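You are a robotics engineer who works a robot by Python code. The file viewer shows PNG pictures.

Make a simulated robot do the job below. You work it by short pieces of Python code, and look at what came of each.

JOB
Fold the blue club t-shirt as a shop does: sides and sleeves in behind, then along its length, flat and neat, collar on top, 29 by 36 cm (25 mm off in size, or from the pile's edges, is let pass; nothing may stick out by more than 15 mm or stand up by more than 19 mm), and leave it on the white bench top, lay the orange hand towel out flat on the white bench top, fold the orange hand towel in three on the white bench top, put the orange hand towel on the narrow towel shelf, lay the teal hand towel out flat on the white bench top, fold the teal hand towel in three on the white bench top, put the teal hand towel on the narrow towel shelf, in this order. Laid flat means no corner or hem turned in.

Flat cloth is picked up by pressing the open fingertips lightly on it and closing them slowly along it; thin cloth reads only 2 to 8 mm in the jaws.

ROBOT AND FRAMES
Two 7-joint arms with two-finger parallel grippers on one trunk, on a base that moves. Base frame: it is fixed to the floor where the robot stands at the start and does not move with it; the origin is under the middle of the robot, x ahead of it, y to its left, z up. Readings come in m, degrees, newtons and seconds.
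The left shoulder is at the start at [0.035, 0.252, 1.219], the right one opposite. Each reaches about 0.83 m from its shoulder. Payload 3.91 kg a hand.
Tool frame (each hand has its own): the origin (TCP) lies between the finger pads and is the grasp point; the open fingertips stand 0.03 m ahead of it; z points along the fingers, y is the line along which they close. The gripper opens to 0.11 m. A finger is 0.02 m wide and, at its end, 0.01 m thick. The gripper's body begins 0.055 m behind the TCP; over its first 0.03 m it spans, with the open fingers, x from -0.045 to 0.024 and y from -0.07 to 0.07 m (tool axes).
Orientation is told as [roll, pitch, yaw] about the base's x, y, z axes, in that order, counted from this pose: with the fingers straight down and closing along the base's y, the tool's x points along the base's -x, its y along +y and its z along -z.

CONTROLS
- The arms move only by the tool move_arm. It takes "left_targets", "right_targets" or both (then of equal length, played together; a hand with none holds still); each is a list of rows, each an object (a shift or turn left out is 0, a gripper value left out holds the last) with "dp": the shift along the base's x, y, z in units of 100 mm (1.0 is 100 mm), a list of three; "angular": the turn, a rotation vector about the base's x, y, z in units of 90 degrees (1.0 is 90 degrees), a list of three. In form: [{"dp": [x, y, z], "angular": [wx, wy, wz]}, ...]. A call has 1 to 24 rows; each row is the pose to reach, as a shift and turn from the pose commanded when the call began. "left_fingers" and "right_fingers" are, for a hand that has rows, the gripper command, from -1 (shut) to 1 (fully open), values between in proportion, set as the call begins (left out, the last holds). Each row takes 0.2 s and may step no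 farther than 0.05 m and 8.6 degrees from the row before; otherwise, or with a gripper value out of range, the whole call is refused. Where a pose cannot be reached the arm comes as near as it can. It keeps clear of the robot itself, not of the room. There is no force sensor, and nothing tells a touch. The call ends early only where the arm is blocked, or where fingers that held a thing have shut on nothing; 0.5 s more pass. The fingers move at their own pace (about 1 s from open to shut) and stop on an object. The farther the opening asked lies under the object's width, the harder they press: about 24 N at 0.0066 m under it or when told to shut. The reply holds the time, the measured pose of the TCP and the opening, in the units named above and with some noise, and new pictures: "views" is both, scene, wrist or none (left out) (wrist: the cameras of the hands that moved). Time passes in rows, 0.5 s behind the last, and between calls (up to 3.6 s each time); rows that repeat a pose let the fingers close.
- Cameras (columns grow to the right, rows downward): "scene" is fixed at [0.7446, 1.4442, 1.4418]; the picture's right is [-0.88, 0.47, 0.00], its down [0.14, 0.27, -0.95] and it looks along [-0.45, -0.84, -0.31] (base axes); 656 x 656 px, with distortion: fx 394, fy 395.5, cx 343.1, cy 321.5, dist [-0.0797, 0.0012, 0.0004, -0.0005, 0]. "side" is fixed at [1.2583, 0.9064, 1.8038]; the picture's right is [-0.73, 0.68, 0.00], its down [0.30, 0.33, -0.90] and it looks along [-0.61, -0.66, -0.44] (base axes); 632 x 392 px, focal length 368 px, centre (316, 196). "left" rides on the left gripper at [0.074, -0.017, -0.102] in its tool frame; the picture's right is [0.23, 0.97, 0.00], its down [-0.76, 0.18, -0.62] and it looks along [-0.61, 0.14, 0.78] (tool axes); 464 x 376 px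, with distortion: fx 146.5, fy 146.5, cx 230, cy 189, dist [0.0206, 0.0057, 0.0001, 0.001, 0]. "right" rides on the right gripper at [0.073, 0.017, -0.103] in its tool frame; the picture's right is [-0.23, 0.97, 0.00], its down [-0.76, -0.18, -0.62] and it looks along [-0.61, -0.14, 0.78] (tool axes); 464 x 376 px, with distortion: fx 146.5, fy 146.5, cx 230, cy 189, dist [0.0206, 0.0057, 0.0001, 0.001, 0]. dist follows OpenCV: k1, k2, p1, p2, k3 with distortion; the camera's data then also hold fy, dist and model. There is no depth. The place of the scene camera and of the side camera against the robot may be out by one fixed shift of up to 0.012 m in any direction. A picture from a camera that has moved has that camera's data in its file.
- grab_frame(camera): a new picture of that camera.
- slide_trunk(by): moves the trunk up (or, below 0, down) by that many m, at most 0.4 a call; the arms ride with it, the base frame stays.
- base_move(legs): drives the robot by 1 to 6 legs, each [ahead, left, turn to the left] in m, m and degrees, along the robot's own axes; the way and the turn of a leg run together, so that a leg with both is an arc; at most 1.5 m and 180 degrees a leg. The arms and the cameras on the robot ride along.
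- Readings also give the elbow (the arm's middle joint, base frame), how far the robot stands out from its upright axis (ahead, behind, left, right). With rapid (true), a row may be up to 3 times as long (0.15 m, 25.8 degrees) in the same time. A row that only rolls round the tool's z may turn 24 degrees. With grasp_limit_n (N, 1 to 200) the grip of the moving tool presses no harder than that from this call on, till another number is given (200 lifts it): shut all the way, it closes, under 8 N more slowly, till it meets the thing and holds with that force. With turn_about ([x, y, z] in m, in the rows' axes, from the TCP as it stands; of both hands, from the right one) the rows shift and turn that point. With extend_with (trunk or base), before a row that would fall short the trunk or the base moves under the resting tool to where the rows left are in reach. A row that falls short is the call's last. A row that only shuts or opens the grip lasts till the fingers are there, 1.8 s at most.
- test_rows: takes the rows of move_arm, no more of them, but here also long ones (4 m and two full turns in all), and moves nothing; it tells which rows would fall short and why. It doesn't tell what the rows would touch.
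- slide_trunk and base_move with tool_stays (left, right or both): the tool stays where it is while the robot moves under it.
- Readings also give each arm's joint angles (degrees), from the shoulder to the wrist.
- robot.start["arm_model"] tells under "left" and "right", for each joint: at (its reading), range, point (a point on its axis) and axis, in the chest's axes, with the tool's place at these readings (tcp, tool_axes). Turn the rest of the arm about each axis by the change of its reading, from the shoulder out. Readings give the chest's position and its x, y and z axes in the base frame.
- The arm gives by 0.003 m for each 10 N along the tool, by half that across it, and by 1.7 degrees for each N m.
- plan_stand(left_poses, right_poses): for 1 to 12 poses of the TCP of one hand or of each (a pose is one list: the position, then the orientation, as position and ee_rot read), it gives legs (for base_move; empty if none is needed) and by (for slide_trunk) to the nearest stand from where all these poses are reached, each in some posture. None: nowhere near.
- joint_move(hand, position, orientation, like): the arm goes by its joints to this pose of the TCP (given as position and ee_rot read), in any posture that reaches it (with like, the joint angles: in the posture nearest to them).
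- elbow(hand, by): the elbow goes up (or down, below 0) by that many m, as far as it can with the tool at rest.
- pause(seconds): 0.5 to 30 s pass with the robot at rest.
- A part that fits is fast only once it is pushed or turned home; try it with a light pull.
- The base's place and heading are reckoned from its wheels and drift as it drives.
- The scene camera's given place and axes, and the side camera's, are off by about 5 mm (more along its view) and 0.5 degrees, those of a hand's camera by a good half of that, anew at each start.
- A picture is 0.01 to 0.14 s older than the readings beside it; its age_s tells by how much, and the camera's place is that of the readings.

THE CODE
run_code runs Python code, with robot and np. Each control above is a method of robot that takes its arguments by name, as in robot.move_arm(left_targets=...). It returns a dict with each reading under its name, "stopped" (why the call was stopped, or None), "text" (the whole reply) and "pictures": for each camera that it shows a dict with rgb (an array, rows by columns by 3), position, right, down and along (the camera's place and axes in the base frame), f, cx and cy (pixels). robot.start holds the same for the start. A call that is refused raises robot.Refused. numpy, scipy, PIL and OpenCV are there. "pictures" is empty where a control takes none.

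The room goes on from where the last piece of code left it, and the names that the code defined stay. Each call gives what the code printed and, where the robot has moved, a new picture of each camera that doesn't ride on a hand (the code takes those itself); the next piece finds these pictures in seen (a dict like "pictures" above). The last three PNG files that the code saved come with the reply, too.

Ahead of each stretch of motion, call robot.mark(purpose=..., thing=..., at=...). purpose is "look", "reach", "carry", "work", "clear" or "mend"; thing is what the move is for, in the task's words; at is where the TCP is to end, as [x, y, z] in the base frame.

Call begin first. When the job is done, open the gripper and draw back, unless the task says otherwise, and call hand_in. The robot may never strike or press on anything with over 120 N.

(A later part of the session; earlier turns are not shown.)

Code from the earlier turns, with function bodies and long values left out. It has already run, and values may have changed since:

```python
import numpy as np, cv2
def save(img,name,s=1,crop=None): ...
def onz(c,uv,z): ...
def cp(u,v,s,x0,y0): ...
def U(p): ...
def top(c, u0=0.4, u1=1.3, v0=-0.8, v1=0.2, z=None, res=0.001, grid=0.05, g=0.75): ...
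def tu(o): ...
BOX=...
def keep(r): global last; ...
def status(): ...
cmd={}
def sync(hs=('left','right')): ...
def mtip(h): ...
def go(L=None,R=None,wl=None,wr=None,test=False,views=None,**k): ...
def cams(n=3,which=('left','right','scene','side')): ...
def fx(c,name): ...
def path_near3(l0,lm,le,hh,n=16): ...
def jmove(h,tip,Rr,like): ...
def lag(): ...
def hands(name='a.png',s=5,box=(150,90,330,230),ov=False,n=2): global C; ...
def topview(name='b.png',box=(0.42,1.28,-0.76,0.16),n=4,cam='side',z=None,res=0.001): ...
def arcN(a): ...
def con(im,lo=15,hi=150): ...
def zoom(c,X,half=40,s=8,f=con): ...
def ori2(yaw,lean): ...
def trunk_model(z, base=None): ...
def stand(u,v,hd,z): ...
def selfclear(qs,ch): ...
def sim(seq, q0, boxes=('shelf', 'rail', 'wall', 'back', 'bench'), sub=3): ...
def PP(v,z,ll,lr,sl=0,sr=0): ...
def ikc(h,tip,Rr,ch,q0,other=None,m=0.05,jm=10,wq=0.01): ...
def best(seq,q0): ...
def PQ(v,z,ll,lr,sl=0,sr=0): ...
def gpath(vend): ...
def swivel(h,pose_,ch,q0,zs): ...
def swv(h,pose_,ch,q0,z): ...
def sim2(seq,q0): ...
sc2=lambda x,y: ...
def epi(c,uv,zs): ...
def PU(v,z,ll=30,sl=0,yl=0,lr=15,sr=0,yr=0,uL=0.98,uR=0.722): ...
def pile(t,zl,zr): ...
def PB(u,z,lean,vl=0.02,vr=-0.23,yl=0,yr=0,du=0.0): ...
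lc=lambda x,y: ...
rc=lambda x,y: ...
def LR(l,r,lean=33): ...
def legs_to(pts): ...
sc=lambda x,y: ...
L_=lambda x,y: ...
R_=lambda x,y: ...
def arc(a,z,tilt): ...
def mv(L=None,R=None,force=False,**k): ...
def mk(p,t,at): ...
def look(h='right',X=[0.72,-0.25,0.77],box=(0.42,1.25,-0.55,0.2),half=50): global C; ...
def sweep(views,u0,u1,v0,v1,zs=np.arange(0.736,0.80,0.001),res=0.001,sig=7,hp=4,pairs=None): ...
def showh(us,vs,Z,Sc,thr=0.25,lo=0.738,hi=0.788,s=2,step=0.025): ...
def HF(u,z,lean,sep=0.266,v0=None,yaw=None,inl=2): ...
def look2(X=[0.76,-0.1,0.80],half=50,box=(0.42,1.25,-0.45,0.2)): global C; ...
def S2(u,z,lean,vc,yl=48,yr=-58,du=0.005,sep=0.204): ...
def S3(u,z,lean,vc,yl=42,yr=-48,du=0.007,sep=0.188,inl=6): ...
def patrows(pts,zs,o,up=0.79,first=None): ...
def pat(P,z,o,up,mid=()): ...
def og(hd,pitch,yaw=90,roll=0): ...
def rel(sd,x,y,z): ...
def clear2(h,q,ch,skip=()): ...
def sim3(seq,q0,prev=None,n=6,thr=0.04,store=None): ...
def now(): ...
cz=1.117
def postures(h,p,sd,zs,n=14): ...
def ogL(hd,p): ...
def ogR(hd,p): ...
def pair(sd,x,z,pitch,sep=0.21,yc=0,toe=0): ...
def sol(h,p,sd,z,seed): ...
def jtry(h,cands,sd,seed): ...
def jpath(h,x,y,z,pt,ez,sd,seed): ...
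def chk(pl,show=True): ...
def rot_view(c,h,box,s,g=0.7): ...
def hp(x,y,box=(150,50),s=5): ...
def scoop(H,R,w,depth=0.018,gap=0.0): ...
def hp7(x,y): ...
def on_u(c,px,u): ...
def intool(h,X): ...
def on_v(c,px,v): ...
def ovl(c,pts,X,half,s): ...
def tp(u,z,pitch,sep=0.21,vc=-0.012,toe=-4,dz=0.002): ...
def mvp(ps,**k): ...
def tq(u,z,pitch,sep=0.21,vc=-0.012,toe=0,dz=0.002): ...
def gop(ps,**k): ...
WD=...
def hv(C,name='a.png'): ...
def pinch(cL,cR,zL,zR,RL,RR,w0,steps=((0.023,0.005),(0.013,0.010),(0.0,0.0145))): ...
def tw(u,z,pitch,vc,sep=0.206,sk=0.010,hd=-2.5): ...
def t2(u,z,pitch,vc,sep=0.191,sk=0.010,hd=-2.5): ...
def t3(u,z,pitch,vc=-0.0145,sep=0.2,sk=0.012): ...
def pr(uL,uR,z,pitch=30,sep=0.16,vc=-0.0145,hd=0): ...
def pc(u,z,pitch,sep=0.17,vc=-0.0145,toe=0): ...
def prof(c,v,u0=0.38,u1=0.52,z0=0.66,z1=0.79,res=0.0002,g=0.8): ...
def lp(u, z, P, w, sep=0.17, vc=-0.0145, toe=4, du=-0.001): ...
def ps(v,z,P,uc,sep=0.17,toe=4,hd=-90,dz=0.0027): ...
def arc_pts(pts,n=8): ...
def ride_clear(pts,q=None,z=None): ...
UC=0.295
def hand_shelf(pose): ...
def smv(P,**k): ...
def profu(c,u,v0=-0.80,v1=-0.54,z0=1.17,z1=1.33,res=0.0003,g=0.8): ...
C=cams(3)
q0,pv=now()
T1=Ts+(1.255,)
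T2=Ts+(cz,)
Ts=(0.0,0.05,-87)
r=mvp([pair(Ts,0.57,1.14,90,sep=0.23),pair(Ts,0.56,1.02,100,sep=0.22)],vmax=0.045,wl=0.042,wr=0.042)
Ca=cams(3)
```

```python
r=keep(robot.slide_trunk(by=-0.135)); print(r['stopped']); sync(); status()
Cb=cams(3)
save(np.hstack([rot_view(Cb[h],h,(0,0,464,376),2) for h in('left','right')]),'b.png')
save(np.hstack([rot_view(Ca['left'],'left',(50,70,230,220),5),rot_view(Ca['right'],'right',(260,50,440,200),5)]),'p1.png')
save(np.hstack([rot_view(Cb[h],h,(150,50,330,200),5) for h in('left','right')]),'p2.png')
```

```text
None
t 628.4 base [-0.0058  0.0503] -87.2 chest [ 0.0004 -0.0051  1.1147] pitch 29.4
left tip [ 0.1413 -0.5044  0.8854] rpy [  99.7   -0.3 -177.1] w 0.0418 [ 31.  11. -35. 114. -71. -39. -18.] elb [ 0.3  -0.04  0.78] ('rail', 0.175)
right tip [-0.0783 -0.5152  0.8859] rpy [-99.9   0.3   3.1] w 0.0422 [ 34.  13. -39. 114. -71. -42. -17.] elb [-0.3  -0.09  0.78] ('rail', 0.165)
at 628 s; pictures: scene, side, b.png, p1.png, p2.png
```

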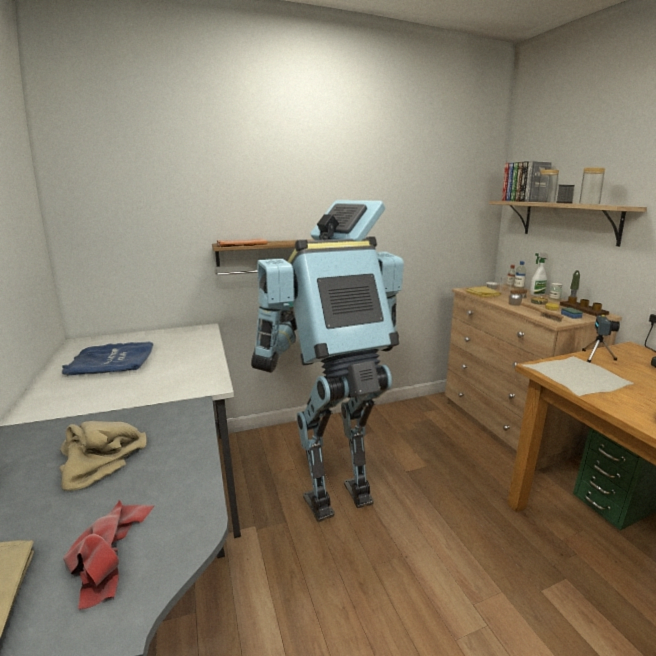

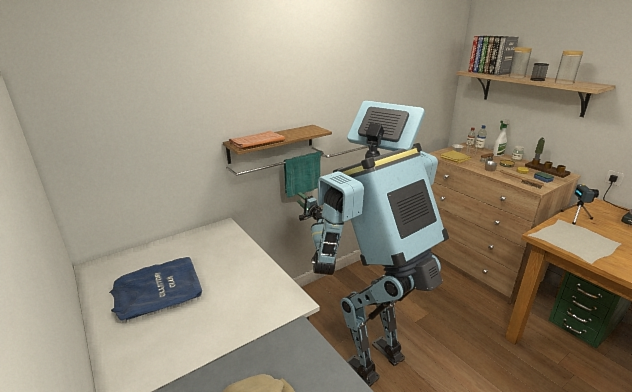

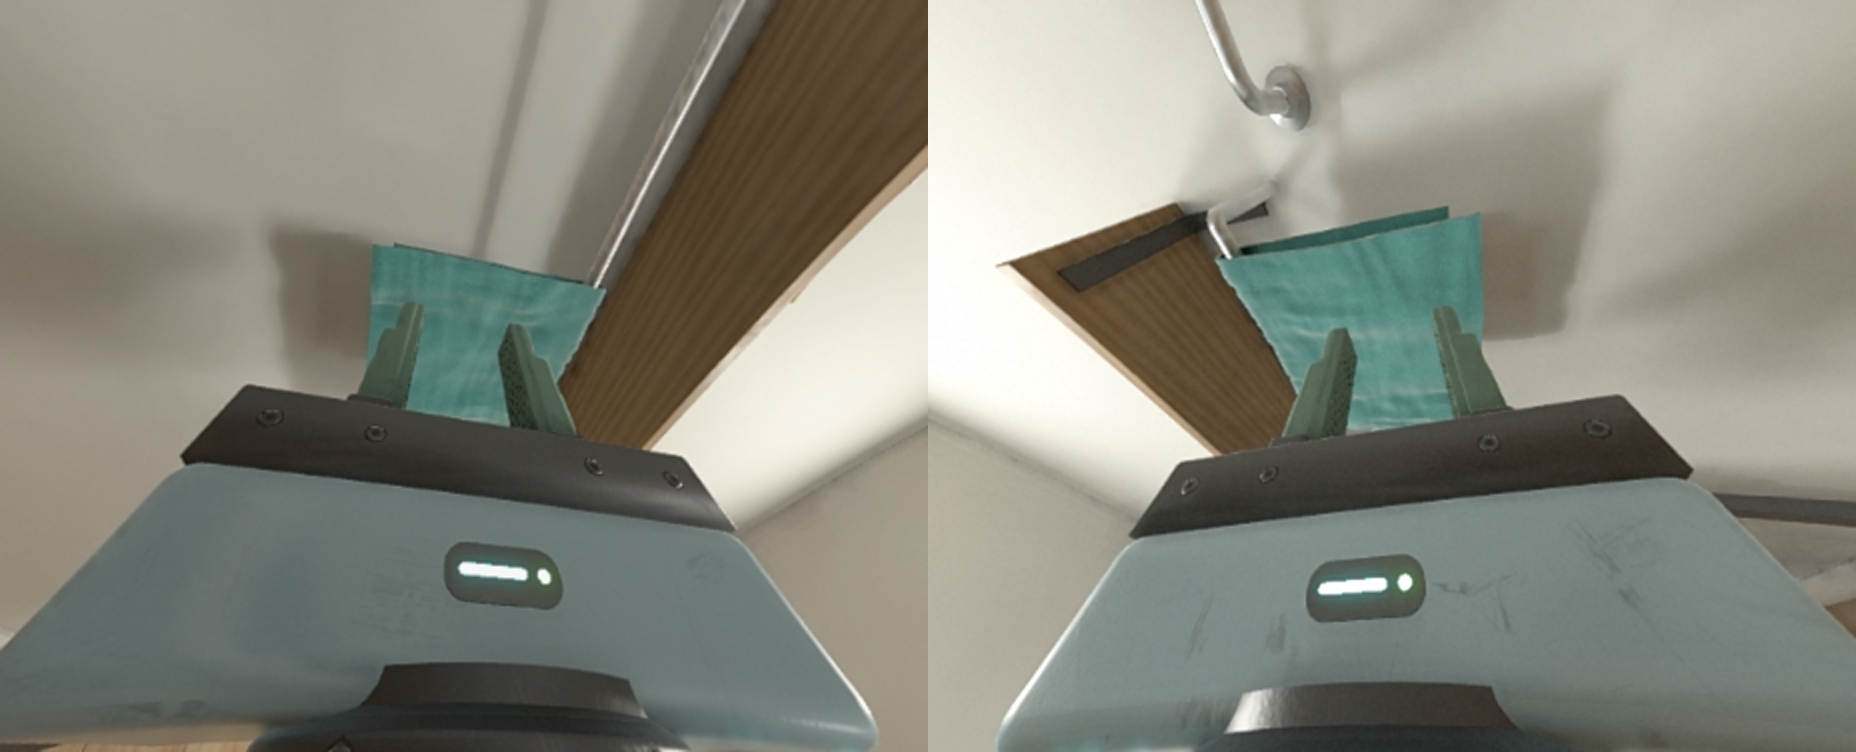

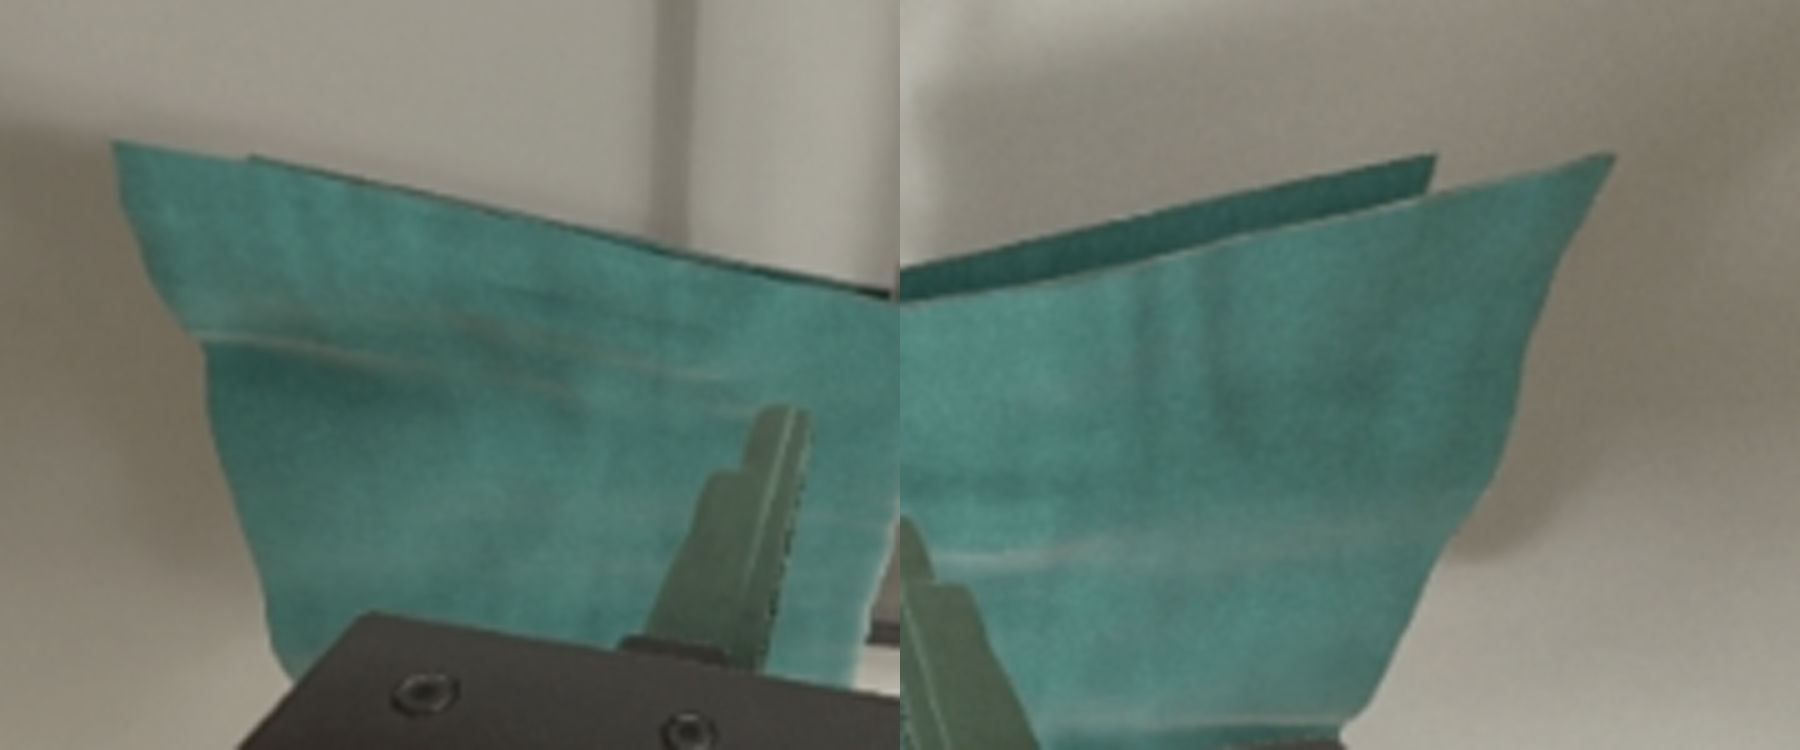

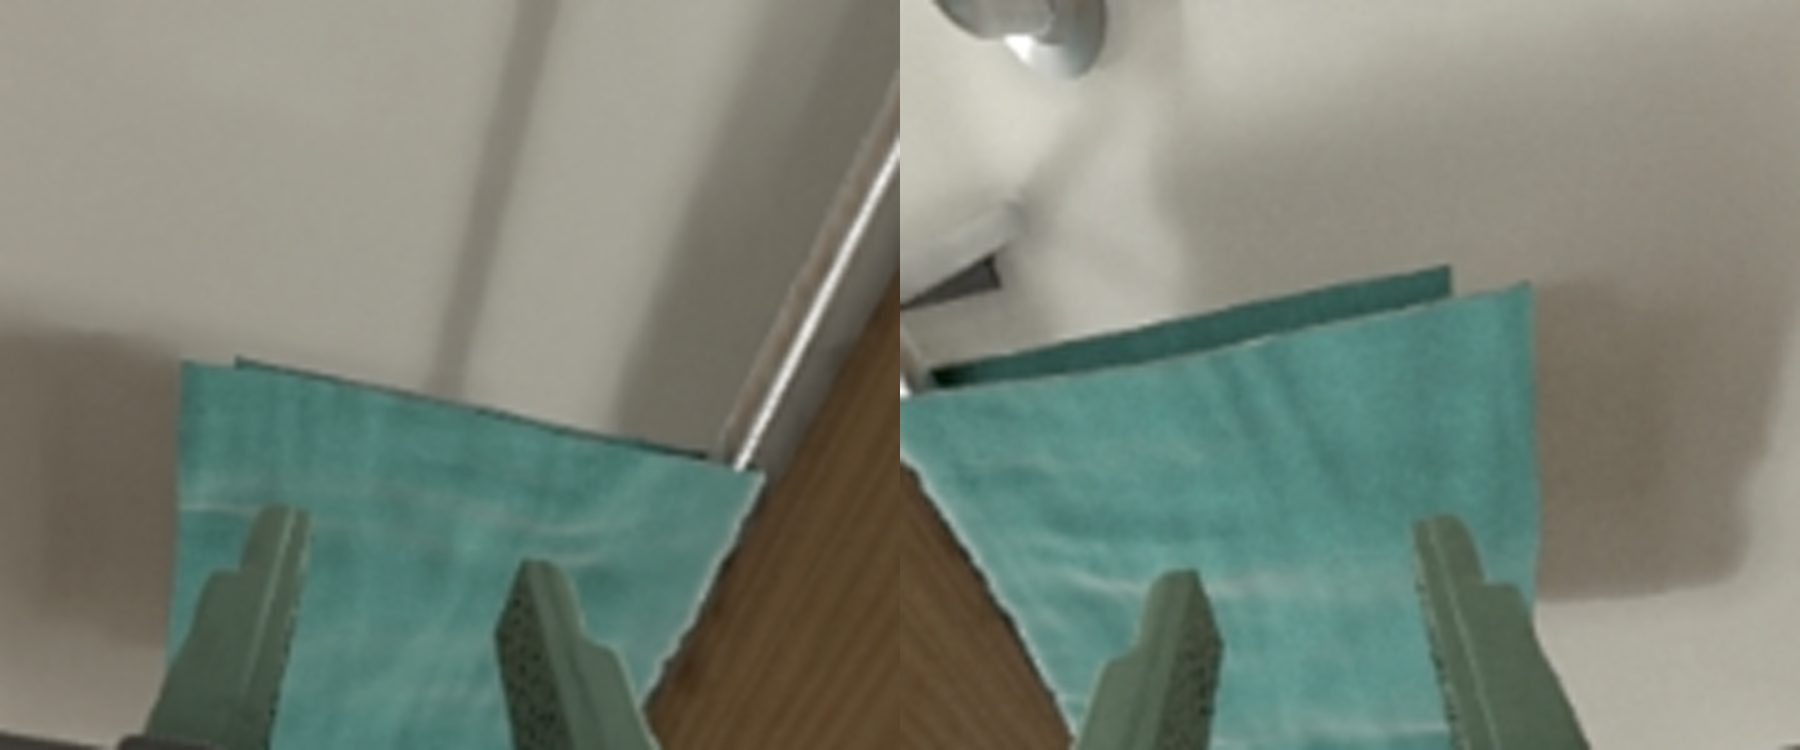

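```python
FL,e1=tu([(Ca['left'],hp(112,141,(50,70))),(Cb['left'],hp(182,360))])
BL,e2=tu([(Ca['left'],hp(249,154,(50,70))),(Cb['left'],hp(236,357))])
FR,e3=tu([(Ca['right'],hp(1617,154,(260,50))),(Cb['right'],hp(1531,283))])
BR,e4=tu([(Ca['right'],hp(1438,154,(260,50))),(Cb['right'],hp(1450,264))])
for n,X,e in(('FL',FL,e1),('BL',BL,e2),('FR',FR,e3),('BR',BR,e4)): print(n,X.round(4),e)
print(np.linalg.norm(FL-FR))
# hem line seen from the upper views, taken at the corner heights
for c,pts,box,z in((Ca['left'],[(118,200),(145,265),(185,330),(205,360),(208,420),(240,520),(265,600),(272,650)],(50,70),FL[2]),(Ca['right'],[(1590,200),(1560,255),(1530,340),(1520,390),(1495,480),(1450,545),(1400,650),(1365,712)],(260,50),FR[2])):
    print([np.ravel(U(onz(c,hp(x,y,box),z)))[:2].round(3).tolist() for x,y in pts])
q0,pv=now(); T2=pv[0]; Tb=(T2[0]-0.013,T2[1]+0.26,T2[2],T2[3]); Ls=(0.07,-0.02,0,T2[3])
P=lambda x,z,p,**k: pair(Ts,x,z,p,**k)
_=sim3([(T2,)+P(0.62,0.82,114,sep=0.21),(T2,)+P(0.70,0.835,117,sep=0.21),(T2,)+P(0.70,0.855,117,sep=0.21),(T2,)+P(0.63,0.87,112,sep=0.21),(Tb,None,None),(Tb,)+pair(Tb,0.70,1.23,85,toe=-4),(Ls,None,None),
  (Ls,)+tp(0.90,1.215,82),(Ls,)+tp(0.965,1.185,80),(Ls,)+tp(0.80,1.035,77),(Ls,)+tp(0.68,0.915,73),(Ls,)+tp(0.58,0.815,70),(Ls,)+tp(0.494,0.754,66),(Ls,)+WD[1],(Ls,)+WD[-1]],q0,pv)
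```

```text
FL [ 0.1469 -0.624   0.8368] [0.0003, 0.0003]
BL [ 0.1452 -0.6489  0.8534] [0.0003, 0.0003]
FR [-0.0917 -0.6319  0.8376] [0.0023, 0.0023]
BR [-0.0953 -0.656   0.8602] [0.0027, 0.0027]
0.2386522873031462
[[0.134, -0.618], [0.119, -0.619], [0.099, -0.626], [0.089, -0.63], [0.073, -0.622], [0.037, -0.621], [0.004, -0.62], [-0.015, -0.615]]
[[-0.081, -0.633], [-0.069, -0.635], [-0.05, -0.632], [-0.039, -0.627], [-0.015, -0.621], [0.009, -0.627], [0.053, -0.629], [0.088, -0.633]]
(-0.006, 0.05, -87.2, 1.115) [ 0.14 -0.56  0.82] [-0.07 -0.57  0.82]  {}
       l [  46   12  -46   79 -108  -51   32] j6 37-50 j4<108 [ 0.31 -0.12  0.8 ] r [  48   12  -50   77 -106  -53   31] j6 41-53 j4<107 [-0.29 -0.16  0.8 ]
(-0.006, 0.05, -87.2, 1.115) [ 0.14 -0.64  0.84] [-0.07 -0.65  0.84]  {'rrail': 0.032}
       l [  60    7  -48   58 -111  -53   45] j6 51-52 j4<75 [ 0.28 -0.19  0.83] r [  62    6  -51   56 -109  -55   44] j6 53-54 j4<74 [-0.25 -0.23  0.84]
(-0.006, 0.05, -87.2, 1.115) [ 0.14 -0.64  0.86] [-0.07 -0.65  0.86]  {'lrail': 0.035, 'rrail': 0.025}
       l [  59    8  -47   63 -110  -50   41] j6 50-52 j4<63 [ 0.28 -0.19  0.83] r [  61    7  -50   61 -107  -52   40] j6 51-54 j4<61 [-0.26 -0.22  0.83]
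(-0.006, 0.05, -87.2, 1.115) [ 0.14 -0.57  0.87] [-0.07 -0.58  0.87]  {'rrail': 0.036}
       l [ 45  12 -41  89 -99 -43  19] j6 42-48 j4<88 [ 0.3  -0.12  0.8 ] r [ 47  12 -45  87 -97 -45  19] j6 45-50 j4<87 [-0.3  -0.16  0.8 ]
(-0.019, 0.31, -87.2, 1.115) [ 0.12 -0.31  0.87] [-0.08 -0.32  0.87]  {}
       l [ 45  12 -41  89 -99 -43  19] j6 42-42 j4<88 [0.29 0.14 0.8 ] r [ 47  12 -45  87 -97 -45  19] j6 45-45 j4<87 [-0.31  0.1   0.8 ]
(-0.019, 0.31, -87.2, 1.115) [ 0.12 -0.38  1.23] [-0.09 -0.39  1.23]  {}
       l [ 96   2 -30  97 -11 -84 -58] j6 40-83 j4<109 [ 0.25 -0.06  1.  ] r [ 97   2 -31  97 -10 -84 -58] j6 43-83 j4<108 [-0.25 -0.09  1.  ]
(0.07, -0.02, 0.0, 1.115) [0.77 0.08 1.23] [ 0.77 -0.12  1.23]  {}
       l [ 96   2 -30  97 -11 -84 -58] j6 83-83 j4<97 [0.45 0.23 1.  ] r [ 97   2 -31  97 -10 -84 -58] j6 83-83 j4<97 [ 0.46 -0.27  1.  ]
(0.07, -0.02, 0.0, 1.115) [0.9  0.09 1.22] [ 0.9  -0.12  1.22]  {'rchest': 0.039}
       l [107  -2 -29  60  -8 -60 -57] j6 60-80 j4<92 [0.47 0.2  1.06] r [108  -4 -30  58  -9 -60 -55] j6 60-80 j4<92 [ 0.47 -0.24  1.07]
(0.07, -0.02, 0.0, 1.115) [0.96 0.09 1.18] [ 0.96 -0.12  1.19] ERR 0.003 {'lchest': 0.004, 'lhead': -0.013, 'rchest': -0.007, 'rhead': -0.031}
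       l [122 -10 -28  17 -10 -36 -51] j6 36-57 j4<55 [0.46 0.16 1.15] r [125 -12 -35  11  -6 -34 -48] j6 33-57 j4<53 [ 0.45 -0.18  1.17]
(0.07, -0.02, 0.0, 1.115) [0.8  0.09 1.03] [ 0.8  -0.12  1.04]  {'lchest': 0.039, 'rchest': 0.035}
       l [ 77   5 -33  95 -15 -71 -52] j6 50-71 j4<95 [0.4  0.25 0.9 ] r [ 81   8 -40  94 -13 -73 -45] j6 50-73 j4<94 [ 0.41 -0.3   0.92]
(0.07, -0.02, 0.0, 1.115) [0.68 0.09 0.92] [ 0.68 -0.12  0.92]  {}
       l [ 54  11 -39 117 -25 -76 -46] j6 72-75 j4<116 [0.3  0.28 0.82] r [ 60  14 -47 115 -24 -80 -38] j6 75-80 j4<115 [ 0.33 -0.33  0.84]
(0.07, -0.02, 0.0, 1.115) [0.58 0.09 0.82] [ 0.58 -0.12  0.82]  {}
       l [ 36  17 -46 124 -38 -73 -36] j6 72-75 j4<123 [0.2  0.31 0.79] r [ 43  20 -55 123 -37 -79 -29] j6 79-80 j4<122 [ 0.24 -0.36  0.8 ]
(0.07, -0.02, 0.0, 1.115) [0.49 0.09 0.75] [ 0.49 -0.12  0.76]  {}
       l [ 23  21 -52 127 -49 -71 -28] j6 71-72 j4<126 [0.12 0.33 0.79] r [ 32  23 -62 126 -47 -80 -22] j6 79-79 j4<125 [ 0.17 -0.38  0.79]
(0.07, -0.02, 0.0, 1.115) [0.47 0.11 0.76] [ 0.47 -0.13  0.76]  {}
       l [ 19  30 -51 133 -46 -67 -28] j6 67-70 j4<133 [0.11 0.38 0.81] r [ 29  32 -62 132 -46 -76 -22] j6 75-79 j4<132 [ 0.15 -0.43  0.81]
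(0.07, -0.02, 0.0, 1.115) [0.7  0.15 0.86] [ 0.7  -0.08  0.86]  {}
       l [ 65  18 -32 107  13 -93 -55] j6 72-93 j4<133 [0.35 0.32 0.86] r [ 70   5 -41  98   4 -96 -48] j6 80-95 j4<131 [ 0.38 -0.28  0.87]
at 628 s; pictures: none, as the robot has not moved
```

```python
RLs=ogL(-90,117); RRs=ogR(-90,117); w=0.042
HL=np.array([FL[0]-0.018,-0.621,FL[2]-0.003]); HR=np.array([FR[0]+0.018,-0.634,FR[2]-0.002])
_,fL,_=scoop(HL,RLs,w,depth=0.019); _,fR,_=scoop(HR,RRs,w,depth=0.019); print(fL,fR)
BOX['rail']=([-0.13,-0.77,0.84],[0.45,-0.635,1.07])
r=mv(L=[(fL+[0.003,0.075,-0.01],ogL(-88.5,109)),(fL+[0,0.04,-0.024],RLs)],R=[(fR+[0,0.075,-0.01],ogR(-88.5,109)),(fR+[0,0.04,-0.024],RRs)],vmax=0.025)
status()
Cc=cams(3)
save(np.hstack([rot_view(Cc[h],h,(150,50,330,200),5) for h in('left','right')]),'p2.png')
```

```text
[ 0.1289 -0.6284  0.8611] [-0.0737 -0.6414  0.8629]
rows 5 ok True err 0.0 {'left': ([52, 13, 49, 109, 110, 51, 37], [52, 12, -49, 75, -110, -51, 37]), 'right': ([52, 12, 49, 108, 107, 56, 32], [52, 10, -49, 73, -107, -56, 32])} {}
t 629.9 base [-0.0058  0.0503] -87.2 chest [ 0.0003 -0.0048  1.1147] pitch 29.4
left tip [ 0.1284 -0.5878  0.8366] rpy [ 117.5    0.1 -179.9] w 0.0418 [  50.   11.  -47.   74. -113.  -50.   39.] elb [ 0.3  -0.15  0.8 ] ('rail', 0.114)
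right tip [-0.0734 -0.6015  0.8392] rpy [-117.1   -0.4   -0.2] w 0.0422 [  51.    8.  -46.   73. -110.  -54.   33.] elb [-0.27 -0.18  0.8 ] ('rail', 0.1)
at 630 s; pictures: scene, side, p2.png
```

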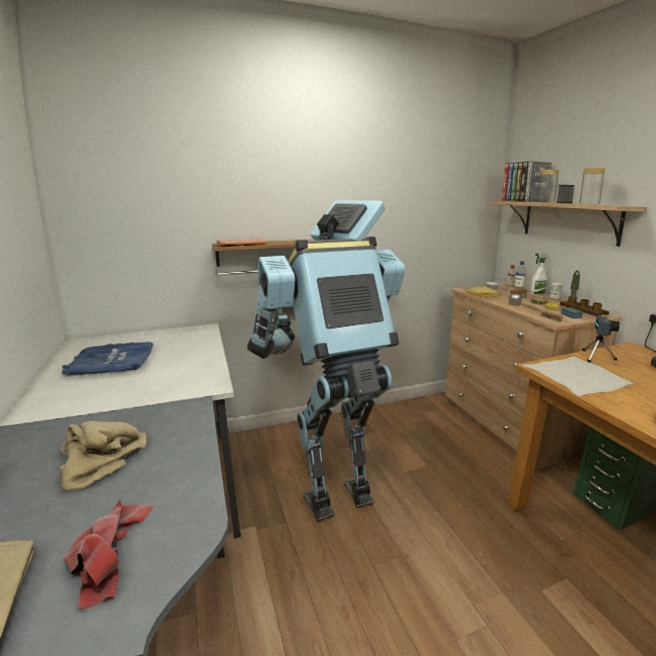

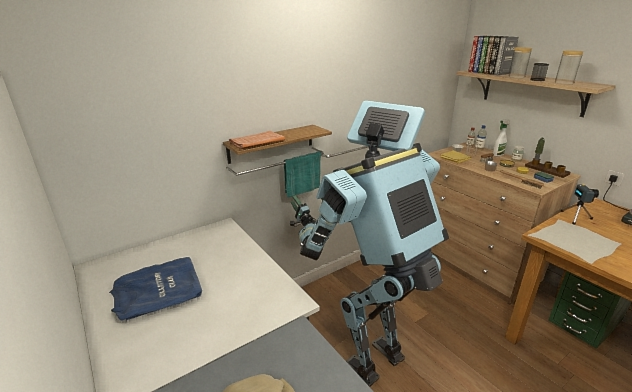

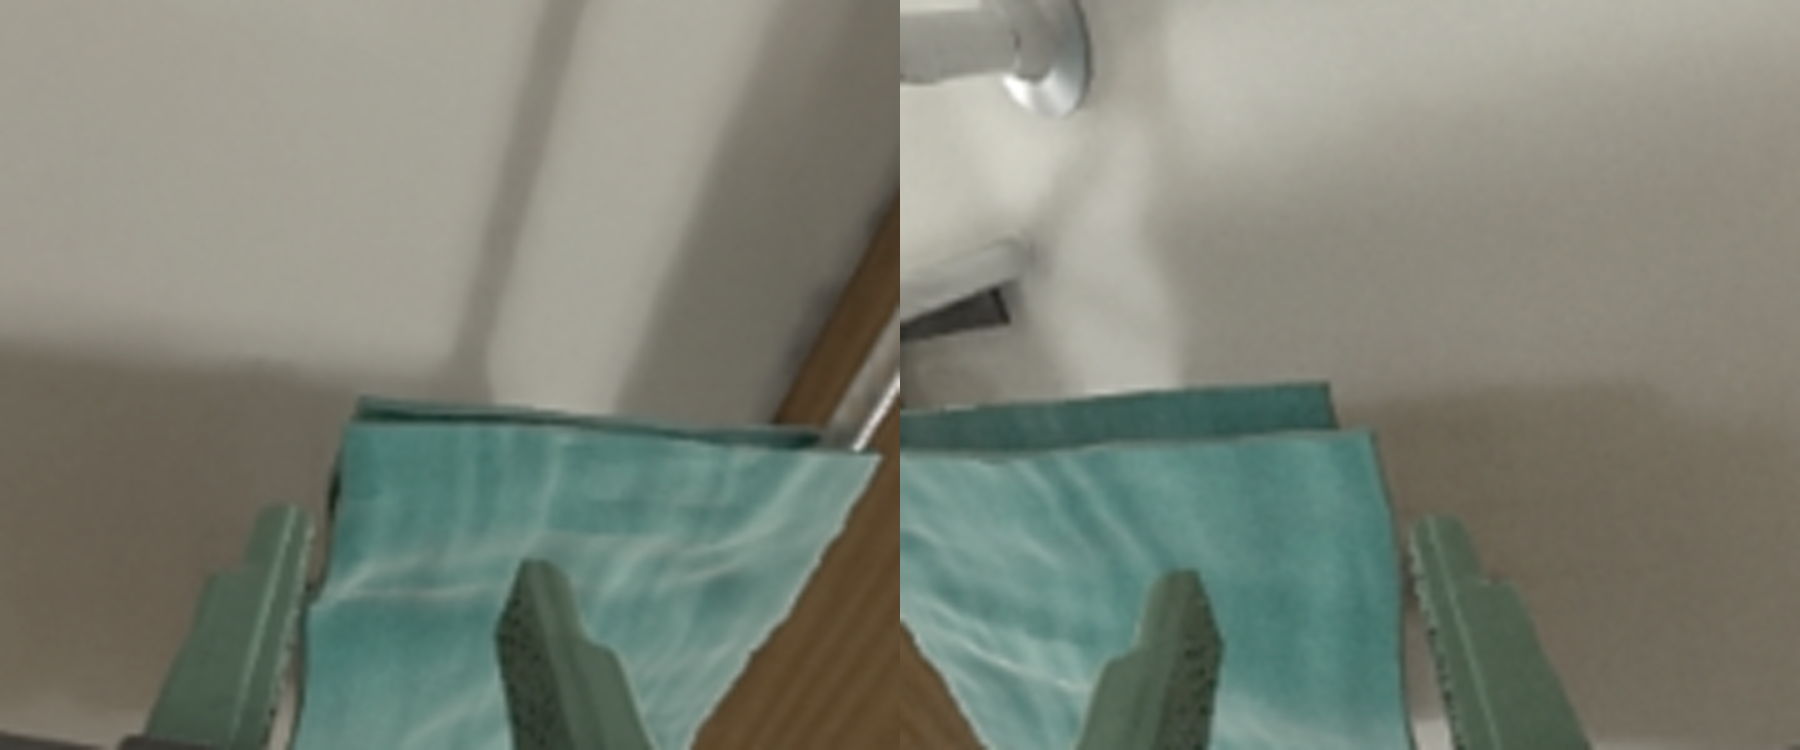

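```python
oFL=[(Ca['left'],hp(112,141,(50,70))),(Cb['left'],hp(182,360)),(Cc['left'],hp(347,423))]
oBL=[(Ca['left'],hp(249,154,(50,70))),(Cb['left'],hp(236,357)),(Cc['left'],hp(362,396))]
oFR=[(Ca['right'],hp(1617,154,(260,50))),(Cb['right'],hp(1531,283)),(Cc['right'],hp(1372,429))]
oBR=[(Ca['right'],hp(1438,154,(260,50))),(Cb['right'],hp(1450,264)),(Cc['right'],hp(1328,381))]
for n,o in(('FL',oFL),('BL',oBL),('FR',oFR),('BR',oBR)):
    for s in([0,1,2],[1,2],[0,2]):
        X,e=tu([o[i] for i in s]); print(n,s,X.round(4),e)
# real lower pad tip (outer corner) against the model
for h,px,du in(('left',hp(308,512),0.01),('right',hp(1411,522),-0.01)):
    t=mtip(h); Rr=cmd[h][1]; y=Rr[:,1]*np.sign(Rr[2,1]); m=t-y*0.021
    print(h,on_u(Cc[h],px,t[0]+du).round(4),m.round(4))
```

```text
FL [0, 1, 2] [ 0.1475 -0.6226  0.8373] [0.0007, 0.0005, 0.0007]
FL [1, 2] [ 0.1482 -0.6214  0.837 ] [0.0003, 0.0003]
FL [0, 2] [ 0.1474 -0.6226  0.8377] [0.0006, 0.0006]
BL [0, 1, 2] [ 0.1454 -0.6481  0.8536] [0.0004, 0.0004, 0.0002]
BL [1, 2] [ 0.1459 -0.6473  0.8534] [0.0, 0.0]
BL [0, 2] [ 0.1453 -0.6481  0.8538] [0.0002, 0.0002]
FR [0, 1, 2] [-0.0919 -0.6323  0.8375] [0.0027, 0.002, 0.0007]
FR [1, 2] [-0.0934 -0.6322  0.8374] [0.0006, 0.0006]
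FR [0, 2] [-0.0909 -0.6322  0.8375] [0.0017, 0.0017]
BR [0, 1, 2] [-0.0952 -0.6575  0.8598] [0.003, 0.0024, 0.0006]
BR [1, 2] [-0.0965 -0.6585  0.8601] [0.0009, 0.0009]
BR [0, 2] [-0.094  -0.6575  0.8596] [0.0018, 0.0018]
left [ 0.1384 -0.6     0.8208] [ 0.1284 -0.5973  0.8178]
right [-0.0834 -0.6085  0.821 ] [-0.0734 -0.611   0.8205]
at 630 s; pictures: none, as the robot has not moved
```

```python
fL2=fL+[0.0005,0.003,-0.001]; fR2=fR+[-0.001,-0.003,0.001]
r=go([(fL2+[0,0.018,-0.025],RLs),(fL2+[0,0.004,-0.025],RLs),(fL2+[0,0,-0.018],RLs),(fL2+[0,0,-0.008],RLs),(fL2,RLs)],
     [(fR2+[0,0.02,-0.025],RRs),(fR2+[0,0.004,-0.025],RRs),(fR2+[0,0,-0.018],RRs),(fR2+[0,0,-0.008],RRs),(fR2,RRs)])
status()
Cd=cams(3,('left','right'))
save(np.hstack([rot_view(Cd[h],h,(170,90,300,220),7) for h in('left','right')]),'p2.png')
```

```text
t 631.3 base [-0.0058  0.0503] -87.2 chest [ 0.0004 -0.005   1.1147] pitch 29.4
left tip [ 0.1297 -0.6249  0.8587] rpy [ 117.2    0.2 -179.8] w 0.0418 [  56.    9.  -46.   70. -112.  -47.   39.] elb [ 0.29 -0.17  0.82] ('rail', 0.071)
right tip [-0.0754 -0.6449  0.8628] rpy [-116.9   -0.3   -0.2] w 0.0422 [  57.    7.  -45.   68. -108.  -51.   34.] elb [-0.26 -0.21  0.82] ('rail', 0.051)
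at 632 s; pictures: scene, side, p2.png
```

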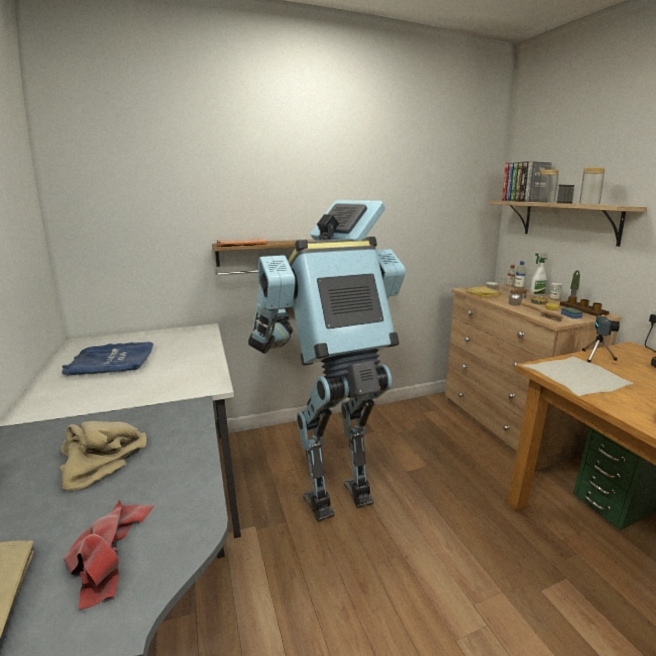

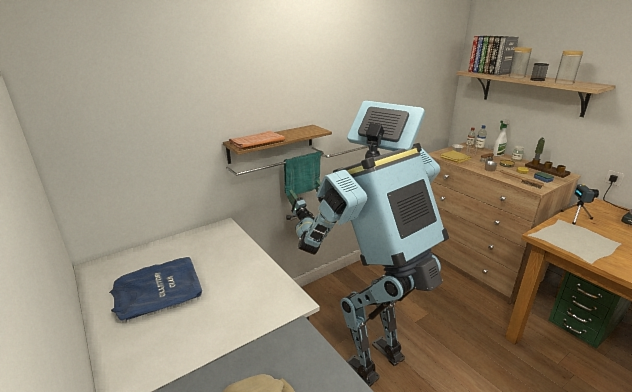

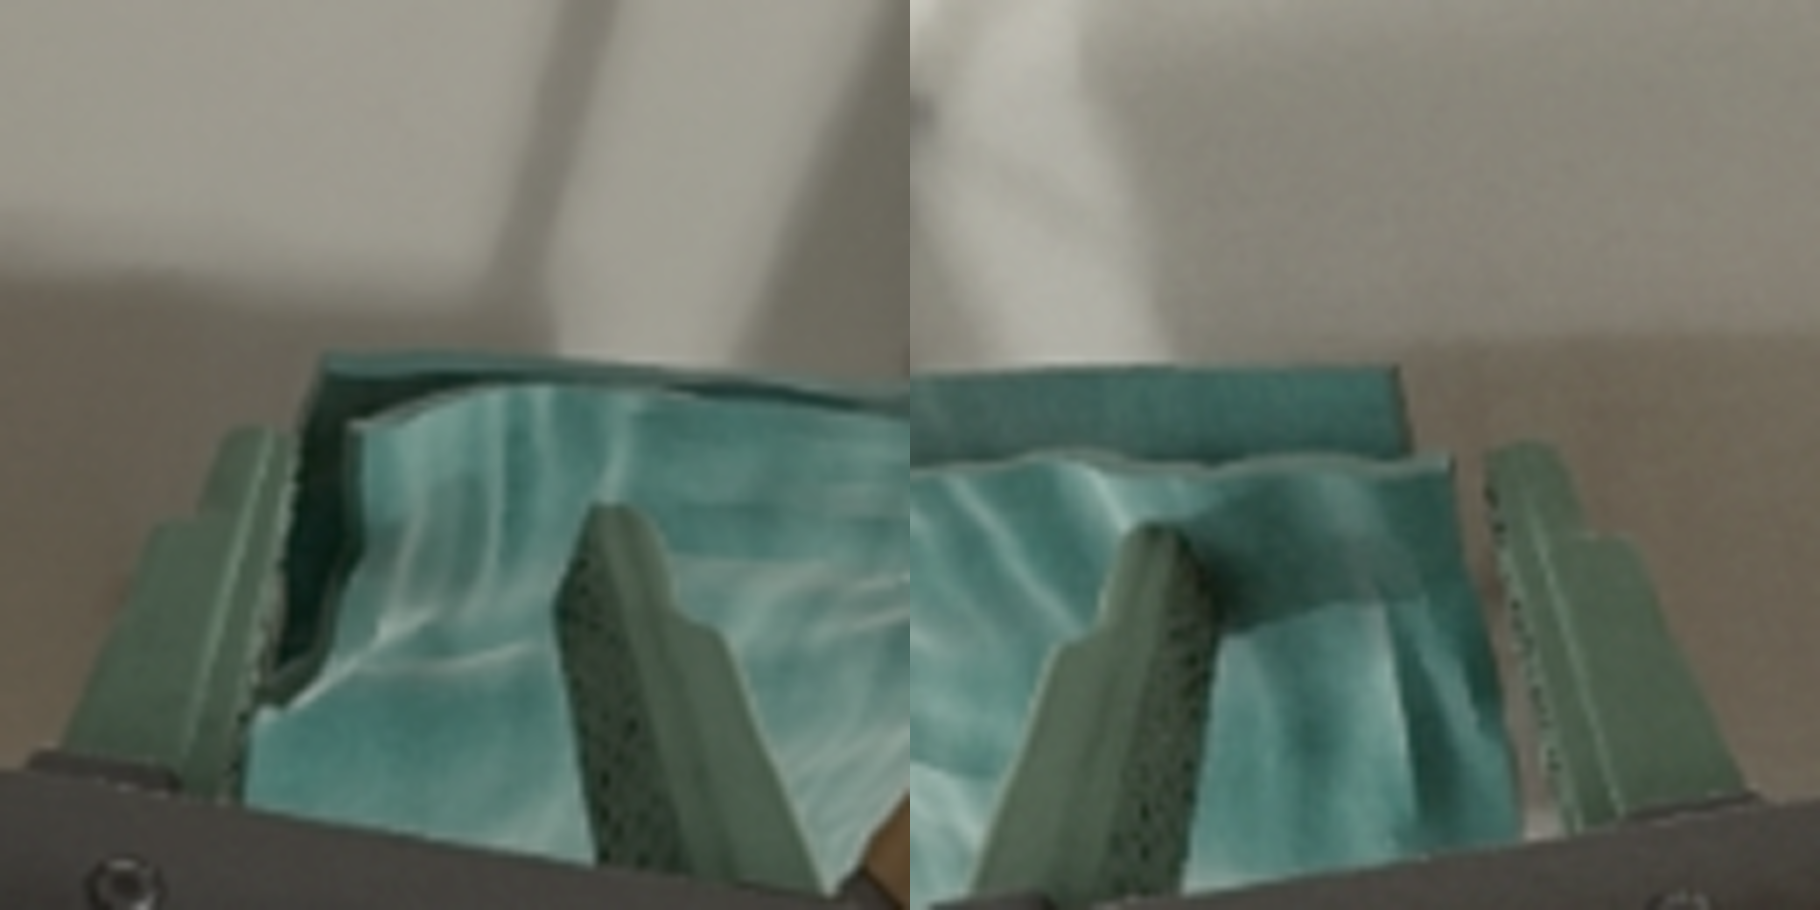

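```python
def h7(x,y): return cp(x-910 if x>=910 else x,y,7,170,90)
for h,px,pb,us in(('left',h7(350,425),h7(324,355),(0.1435,0.1455,0.1475)),('right',h7(1450,457),h7(1397,367),(-0.089,-0.091,-0.093))):
    for u in us:
        X=on_u(Cd[h],px,u); print(h,u,X.round(4),intool(h,X))
    print(' back',on_u(Cd[h],pb,BL[0] if h=='left' else -0.0955).round(4))
for h,px,du in(('left',h7(283,432),0.01),('left',h7(603,508),0.01),('right',h7(1486,455),-0.01),('right',h7(1172,528),-0.01)):
    X=on_u(Cd[h],px,mtip(h)[0]+du); print(h,X.round(4),intool(h,X))
Cs=cams(4,('side',)); save(zoom(Cs['side'],[0.05,-0.62,0.9],35,12),'c.png')
```

```text
left 0.1435 [ 0.1435 -0.6331  0.8498] {'depth': np.float64(-0.0033), 'up': np.float64(-0.0117), 'out': np.float64(0.0138)}
left 0.1455 [ 0.1455 -0.6292  0.8477] {'depth': np.float64(0.0012), 'up': np.float64(-0.0118), 'out': np.float64(0.0158)}
left 0.1475 [ 0.1475 -0.6253  0.8455] {'depth': np.float64(0.0057), 'up': np.float64(-0.0119), 'out': np.float64(0.0178)}
 back [ 0.1452 -0.6528  0.8537]
right -0.089 [-0.089  -0.6434  0.8462] {'depth': np.float64(0.0088), 'up': np.float64(-0.0141), 'out': np.float64(0.0136)}
right -0.091 [-0.091  -0.6397  0.8443] {'depth': np.float64(0.013), 'up': np.float64(-0.0141), 'out': np.float64(0.0156)}
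right -0.093 [-0.093  -0.636   0.8425] {'depth': np.float64(0.0172), 'up': np.float64(-0.014), 'out': np.float64(0.0176)}
 back [-0.0955 -0.6572  0.8587]
left [ 0.1397 -0.6383  0.8422] {'depth': np.float64(-0.0045), 'up': np.float64(-0.0208), 'out': np.float64(0.01)}
left [ 0.1397 -0.6144  0.884 ] {'depth': np.float64(-0.0021), 'up': np.float64(0.0273), 'out': np.float64(0.01)}
right [-0.0854 -0.6508  0.8445] {'depth': np.float64(0.003), 'up': np.float64(-0.0189), 'out': np.float64(0.01)}
right [-0.0854 -0.6295  0.8839] {'depth': np.float64(0.0041), 'up': np.float64(0.0258), 'out': np.float64(0.01)}
crop 266 148 12
at 632 s; pictures: c.png
```

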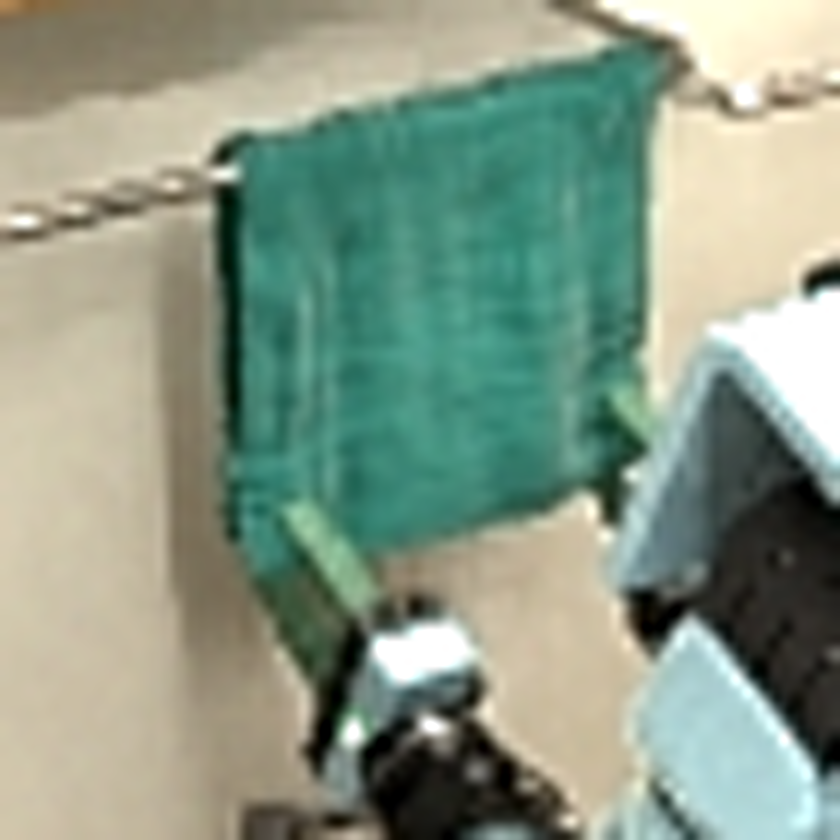

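```python
r=go([(fL2+[0,0.001,-0.004],RLs),(fL2+[0,0.002,-0.007],RLs)],[(fR2+[0,0.002,-0.004],RRs),(fR2+[0,0.0035,-0.0075],RRs)],wl=0.021,wr=0.021)
Ce=cams(3,('left','right'))
save(np.hstack([rot_view(Ce[h],h,(170,90,300,220),7) for h in('left','right')]),'p1.png')
status()
```

```text
t 633.1 base [-0.0058  0.0504] -87.2 chest [ 0.0004 -0.0049  1.1147] pitch 29.4
left tip [ 0.1288 -0.6226  0.8524] rpy [ 117.3    0.2 -179.9] w 0.0207 [  56.    9.  -46.   69. -112.  -48.   40.] elb [ 0.29 -0.17  0.82] ('rail', 0.076)
right tip [-0.0751 -0.641   0.8557] rpy [-116.9   -0.3   -0.2] w 0.0226 [  57.    7.  -45.   67. -108.  -52.   35.] elb [-0.26 -0.21  0.82] ('rail', 0.057)
at 634 s; pictures: scene, side, p1.png
```

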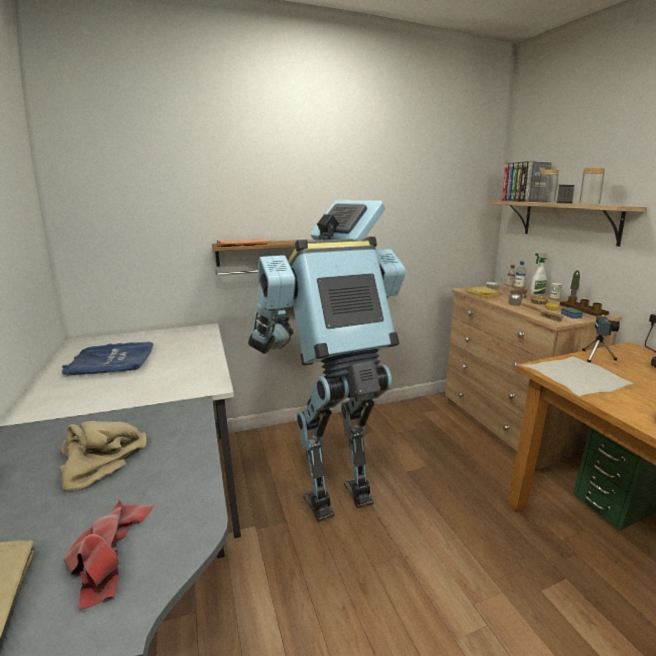

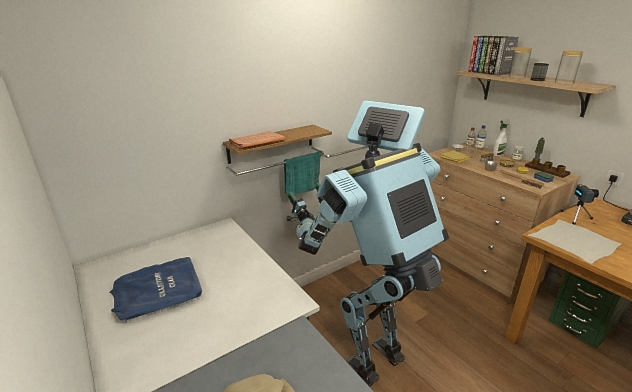

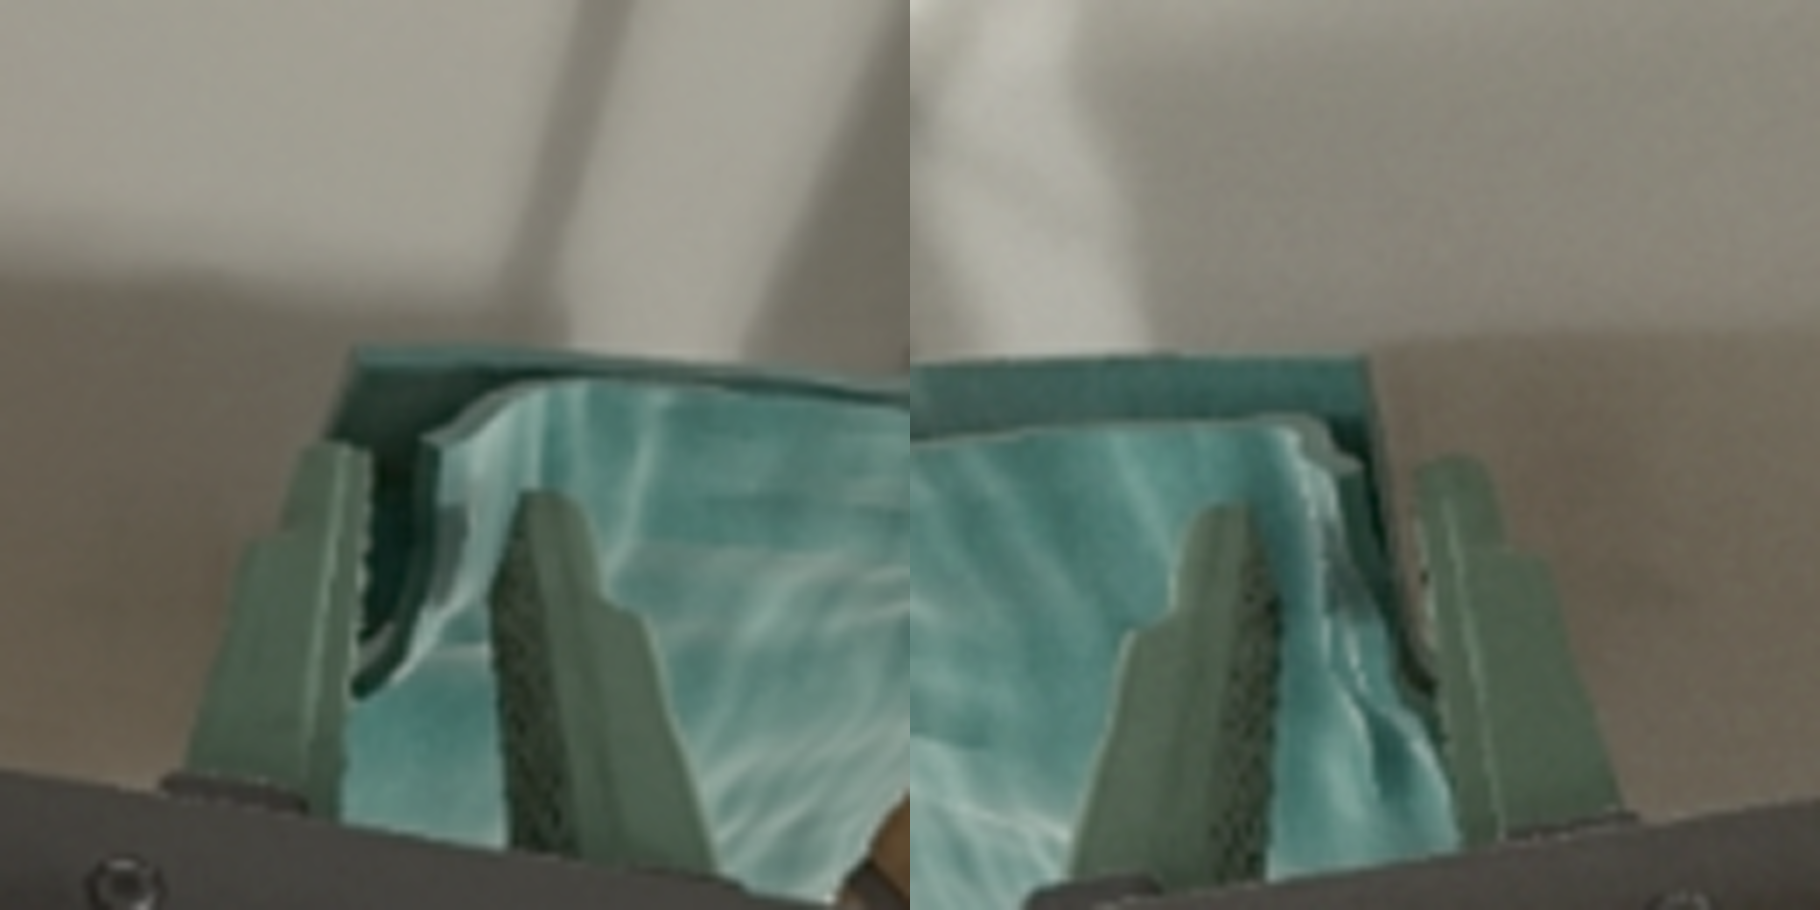

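```python
r=go([(fL2+[0,0.004,-0.011],RLs),(fL2+[0,0.005,-0.014],RLs),(fL2+[0,0.005,-0.014],RLs)],[(fR2+[0,0.005,-0.012],RRs),(fR2+[0,0.0065,-0.015],RRs),(fR2+[0,0.0065,-0.015],RRs)],wl=0,wr=0)
status()
Ce=cams(3,('left','right'))
save(np.hstack([rot_view(Ce[h],h,(170,90,300,220),7) for h in('left','right')]),'p1.png')
```

```text
t 634.6 base [-0.0058  0.0503] -87.2 chest [ 0.0004 -0.0049  1.1147] pitch 29.4
left tip [ 0.1292 -0.6199  0.8452] rpy [ 117.3    0.2 -179.8] w 0.0026 [  55.    9.  -47.   68. -113.  -49.   41.] elb [ 0.29 -0.17  0.82] ('rail', 0.081)
right tip [-0.074  -0.638   0.8481] rpy [-117.    -0.3   -0.2] w 0.003 [  56.    7.  -46.   66. -109.  -53.   36.] elb [-0.26 -0.21  0.82] ('rail', 0.063)
at 635 s; pictures: scene, side, p1.png
```

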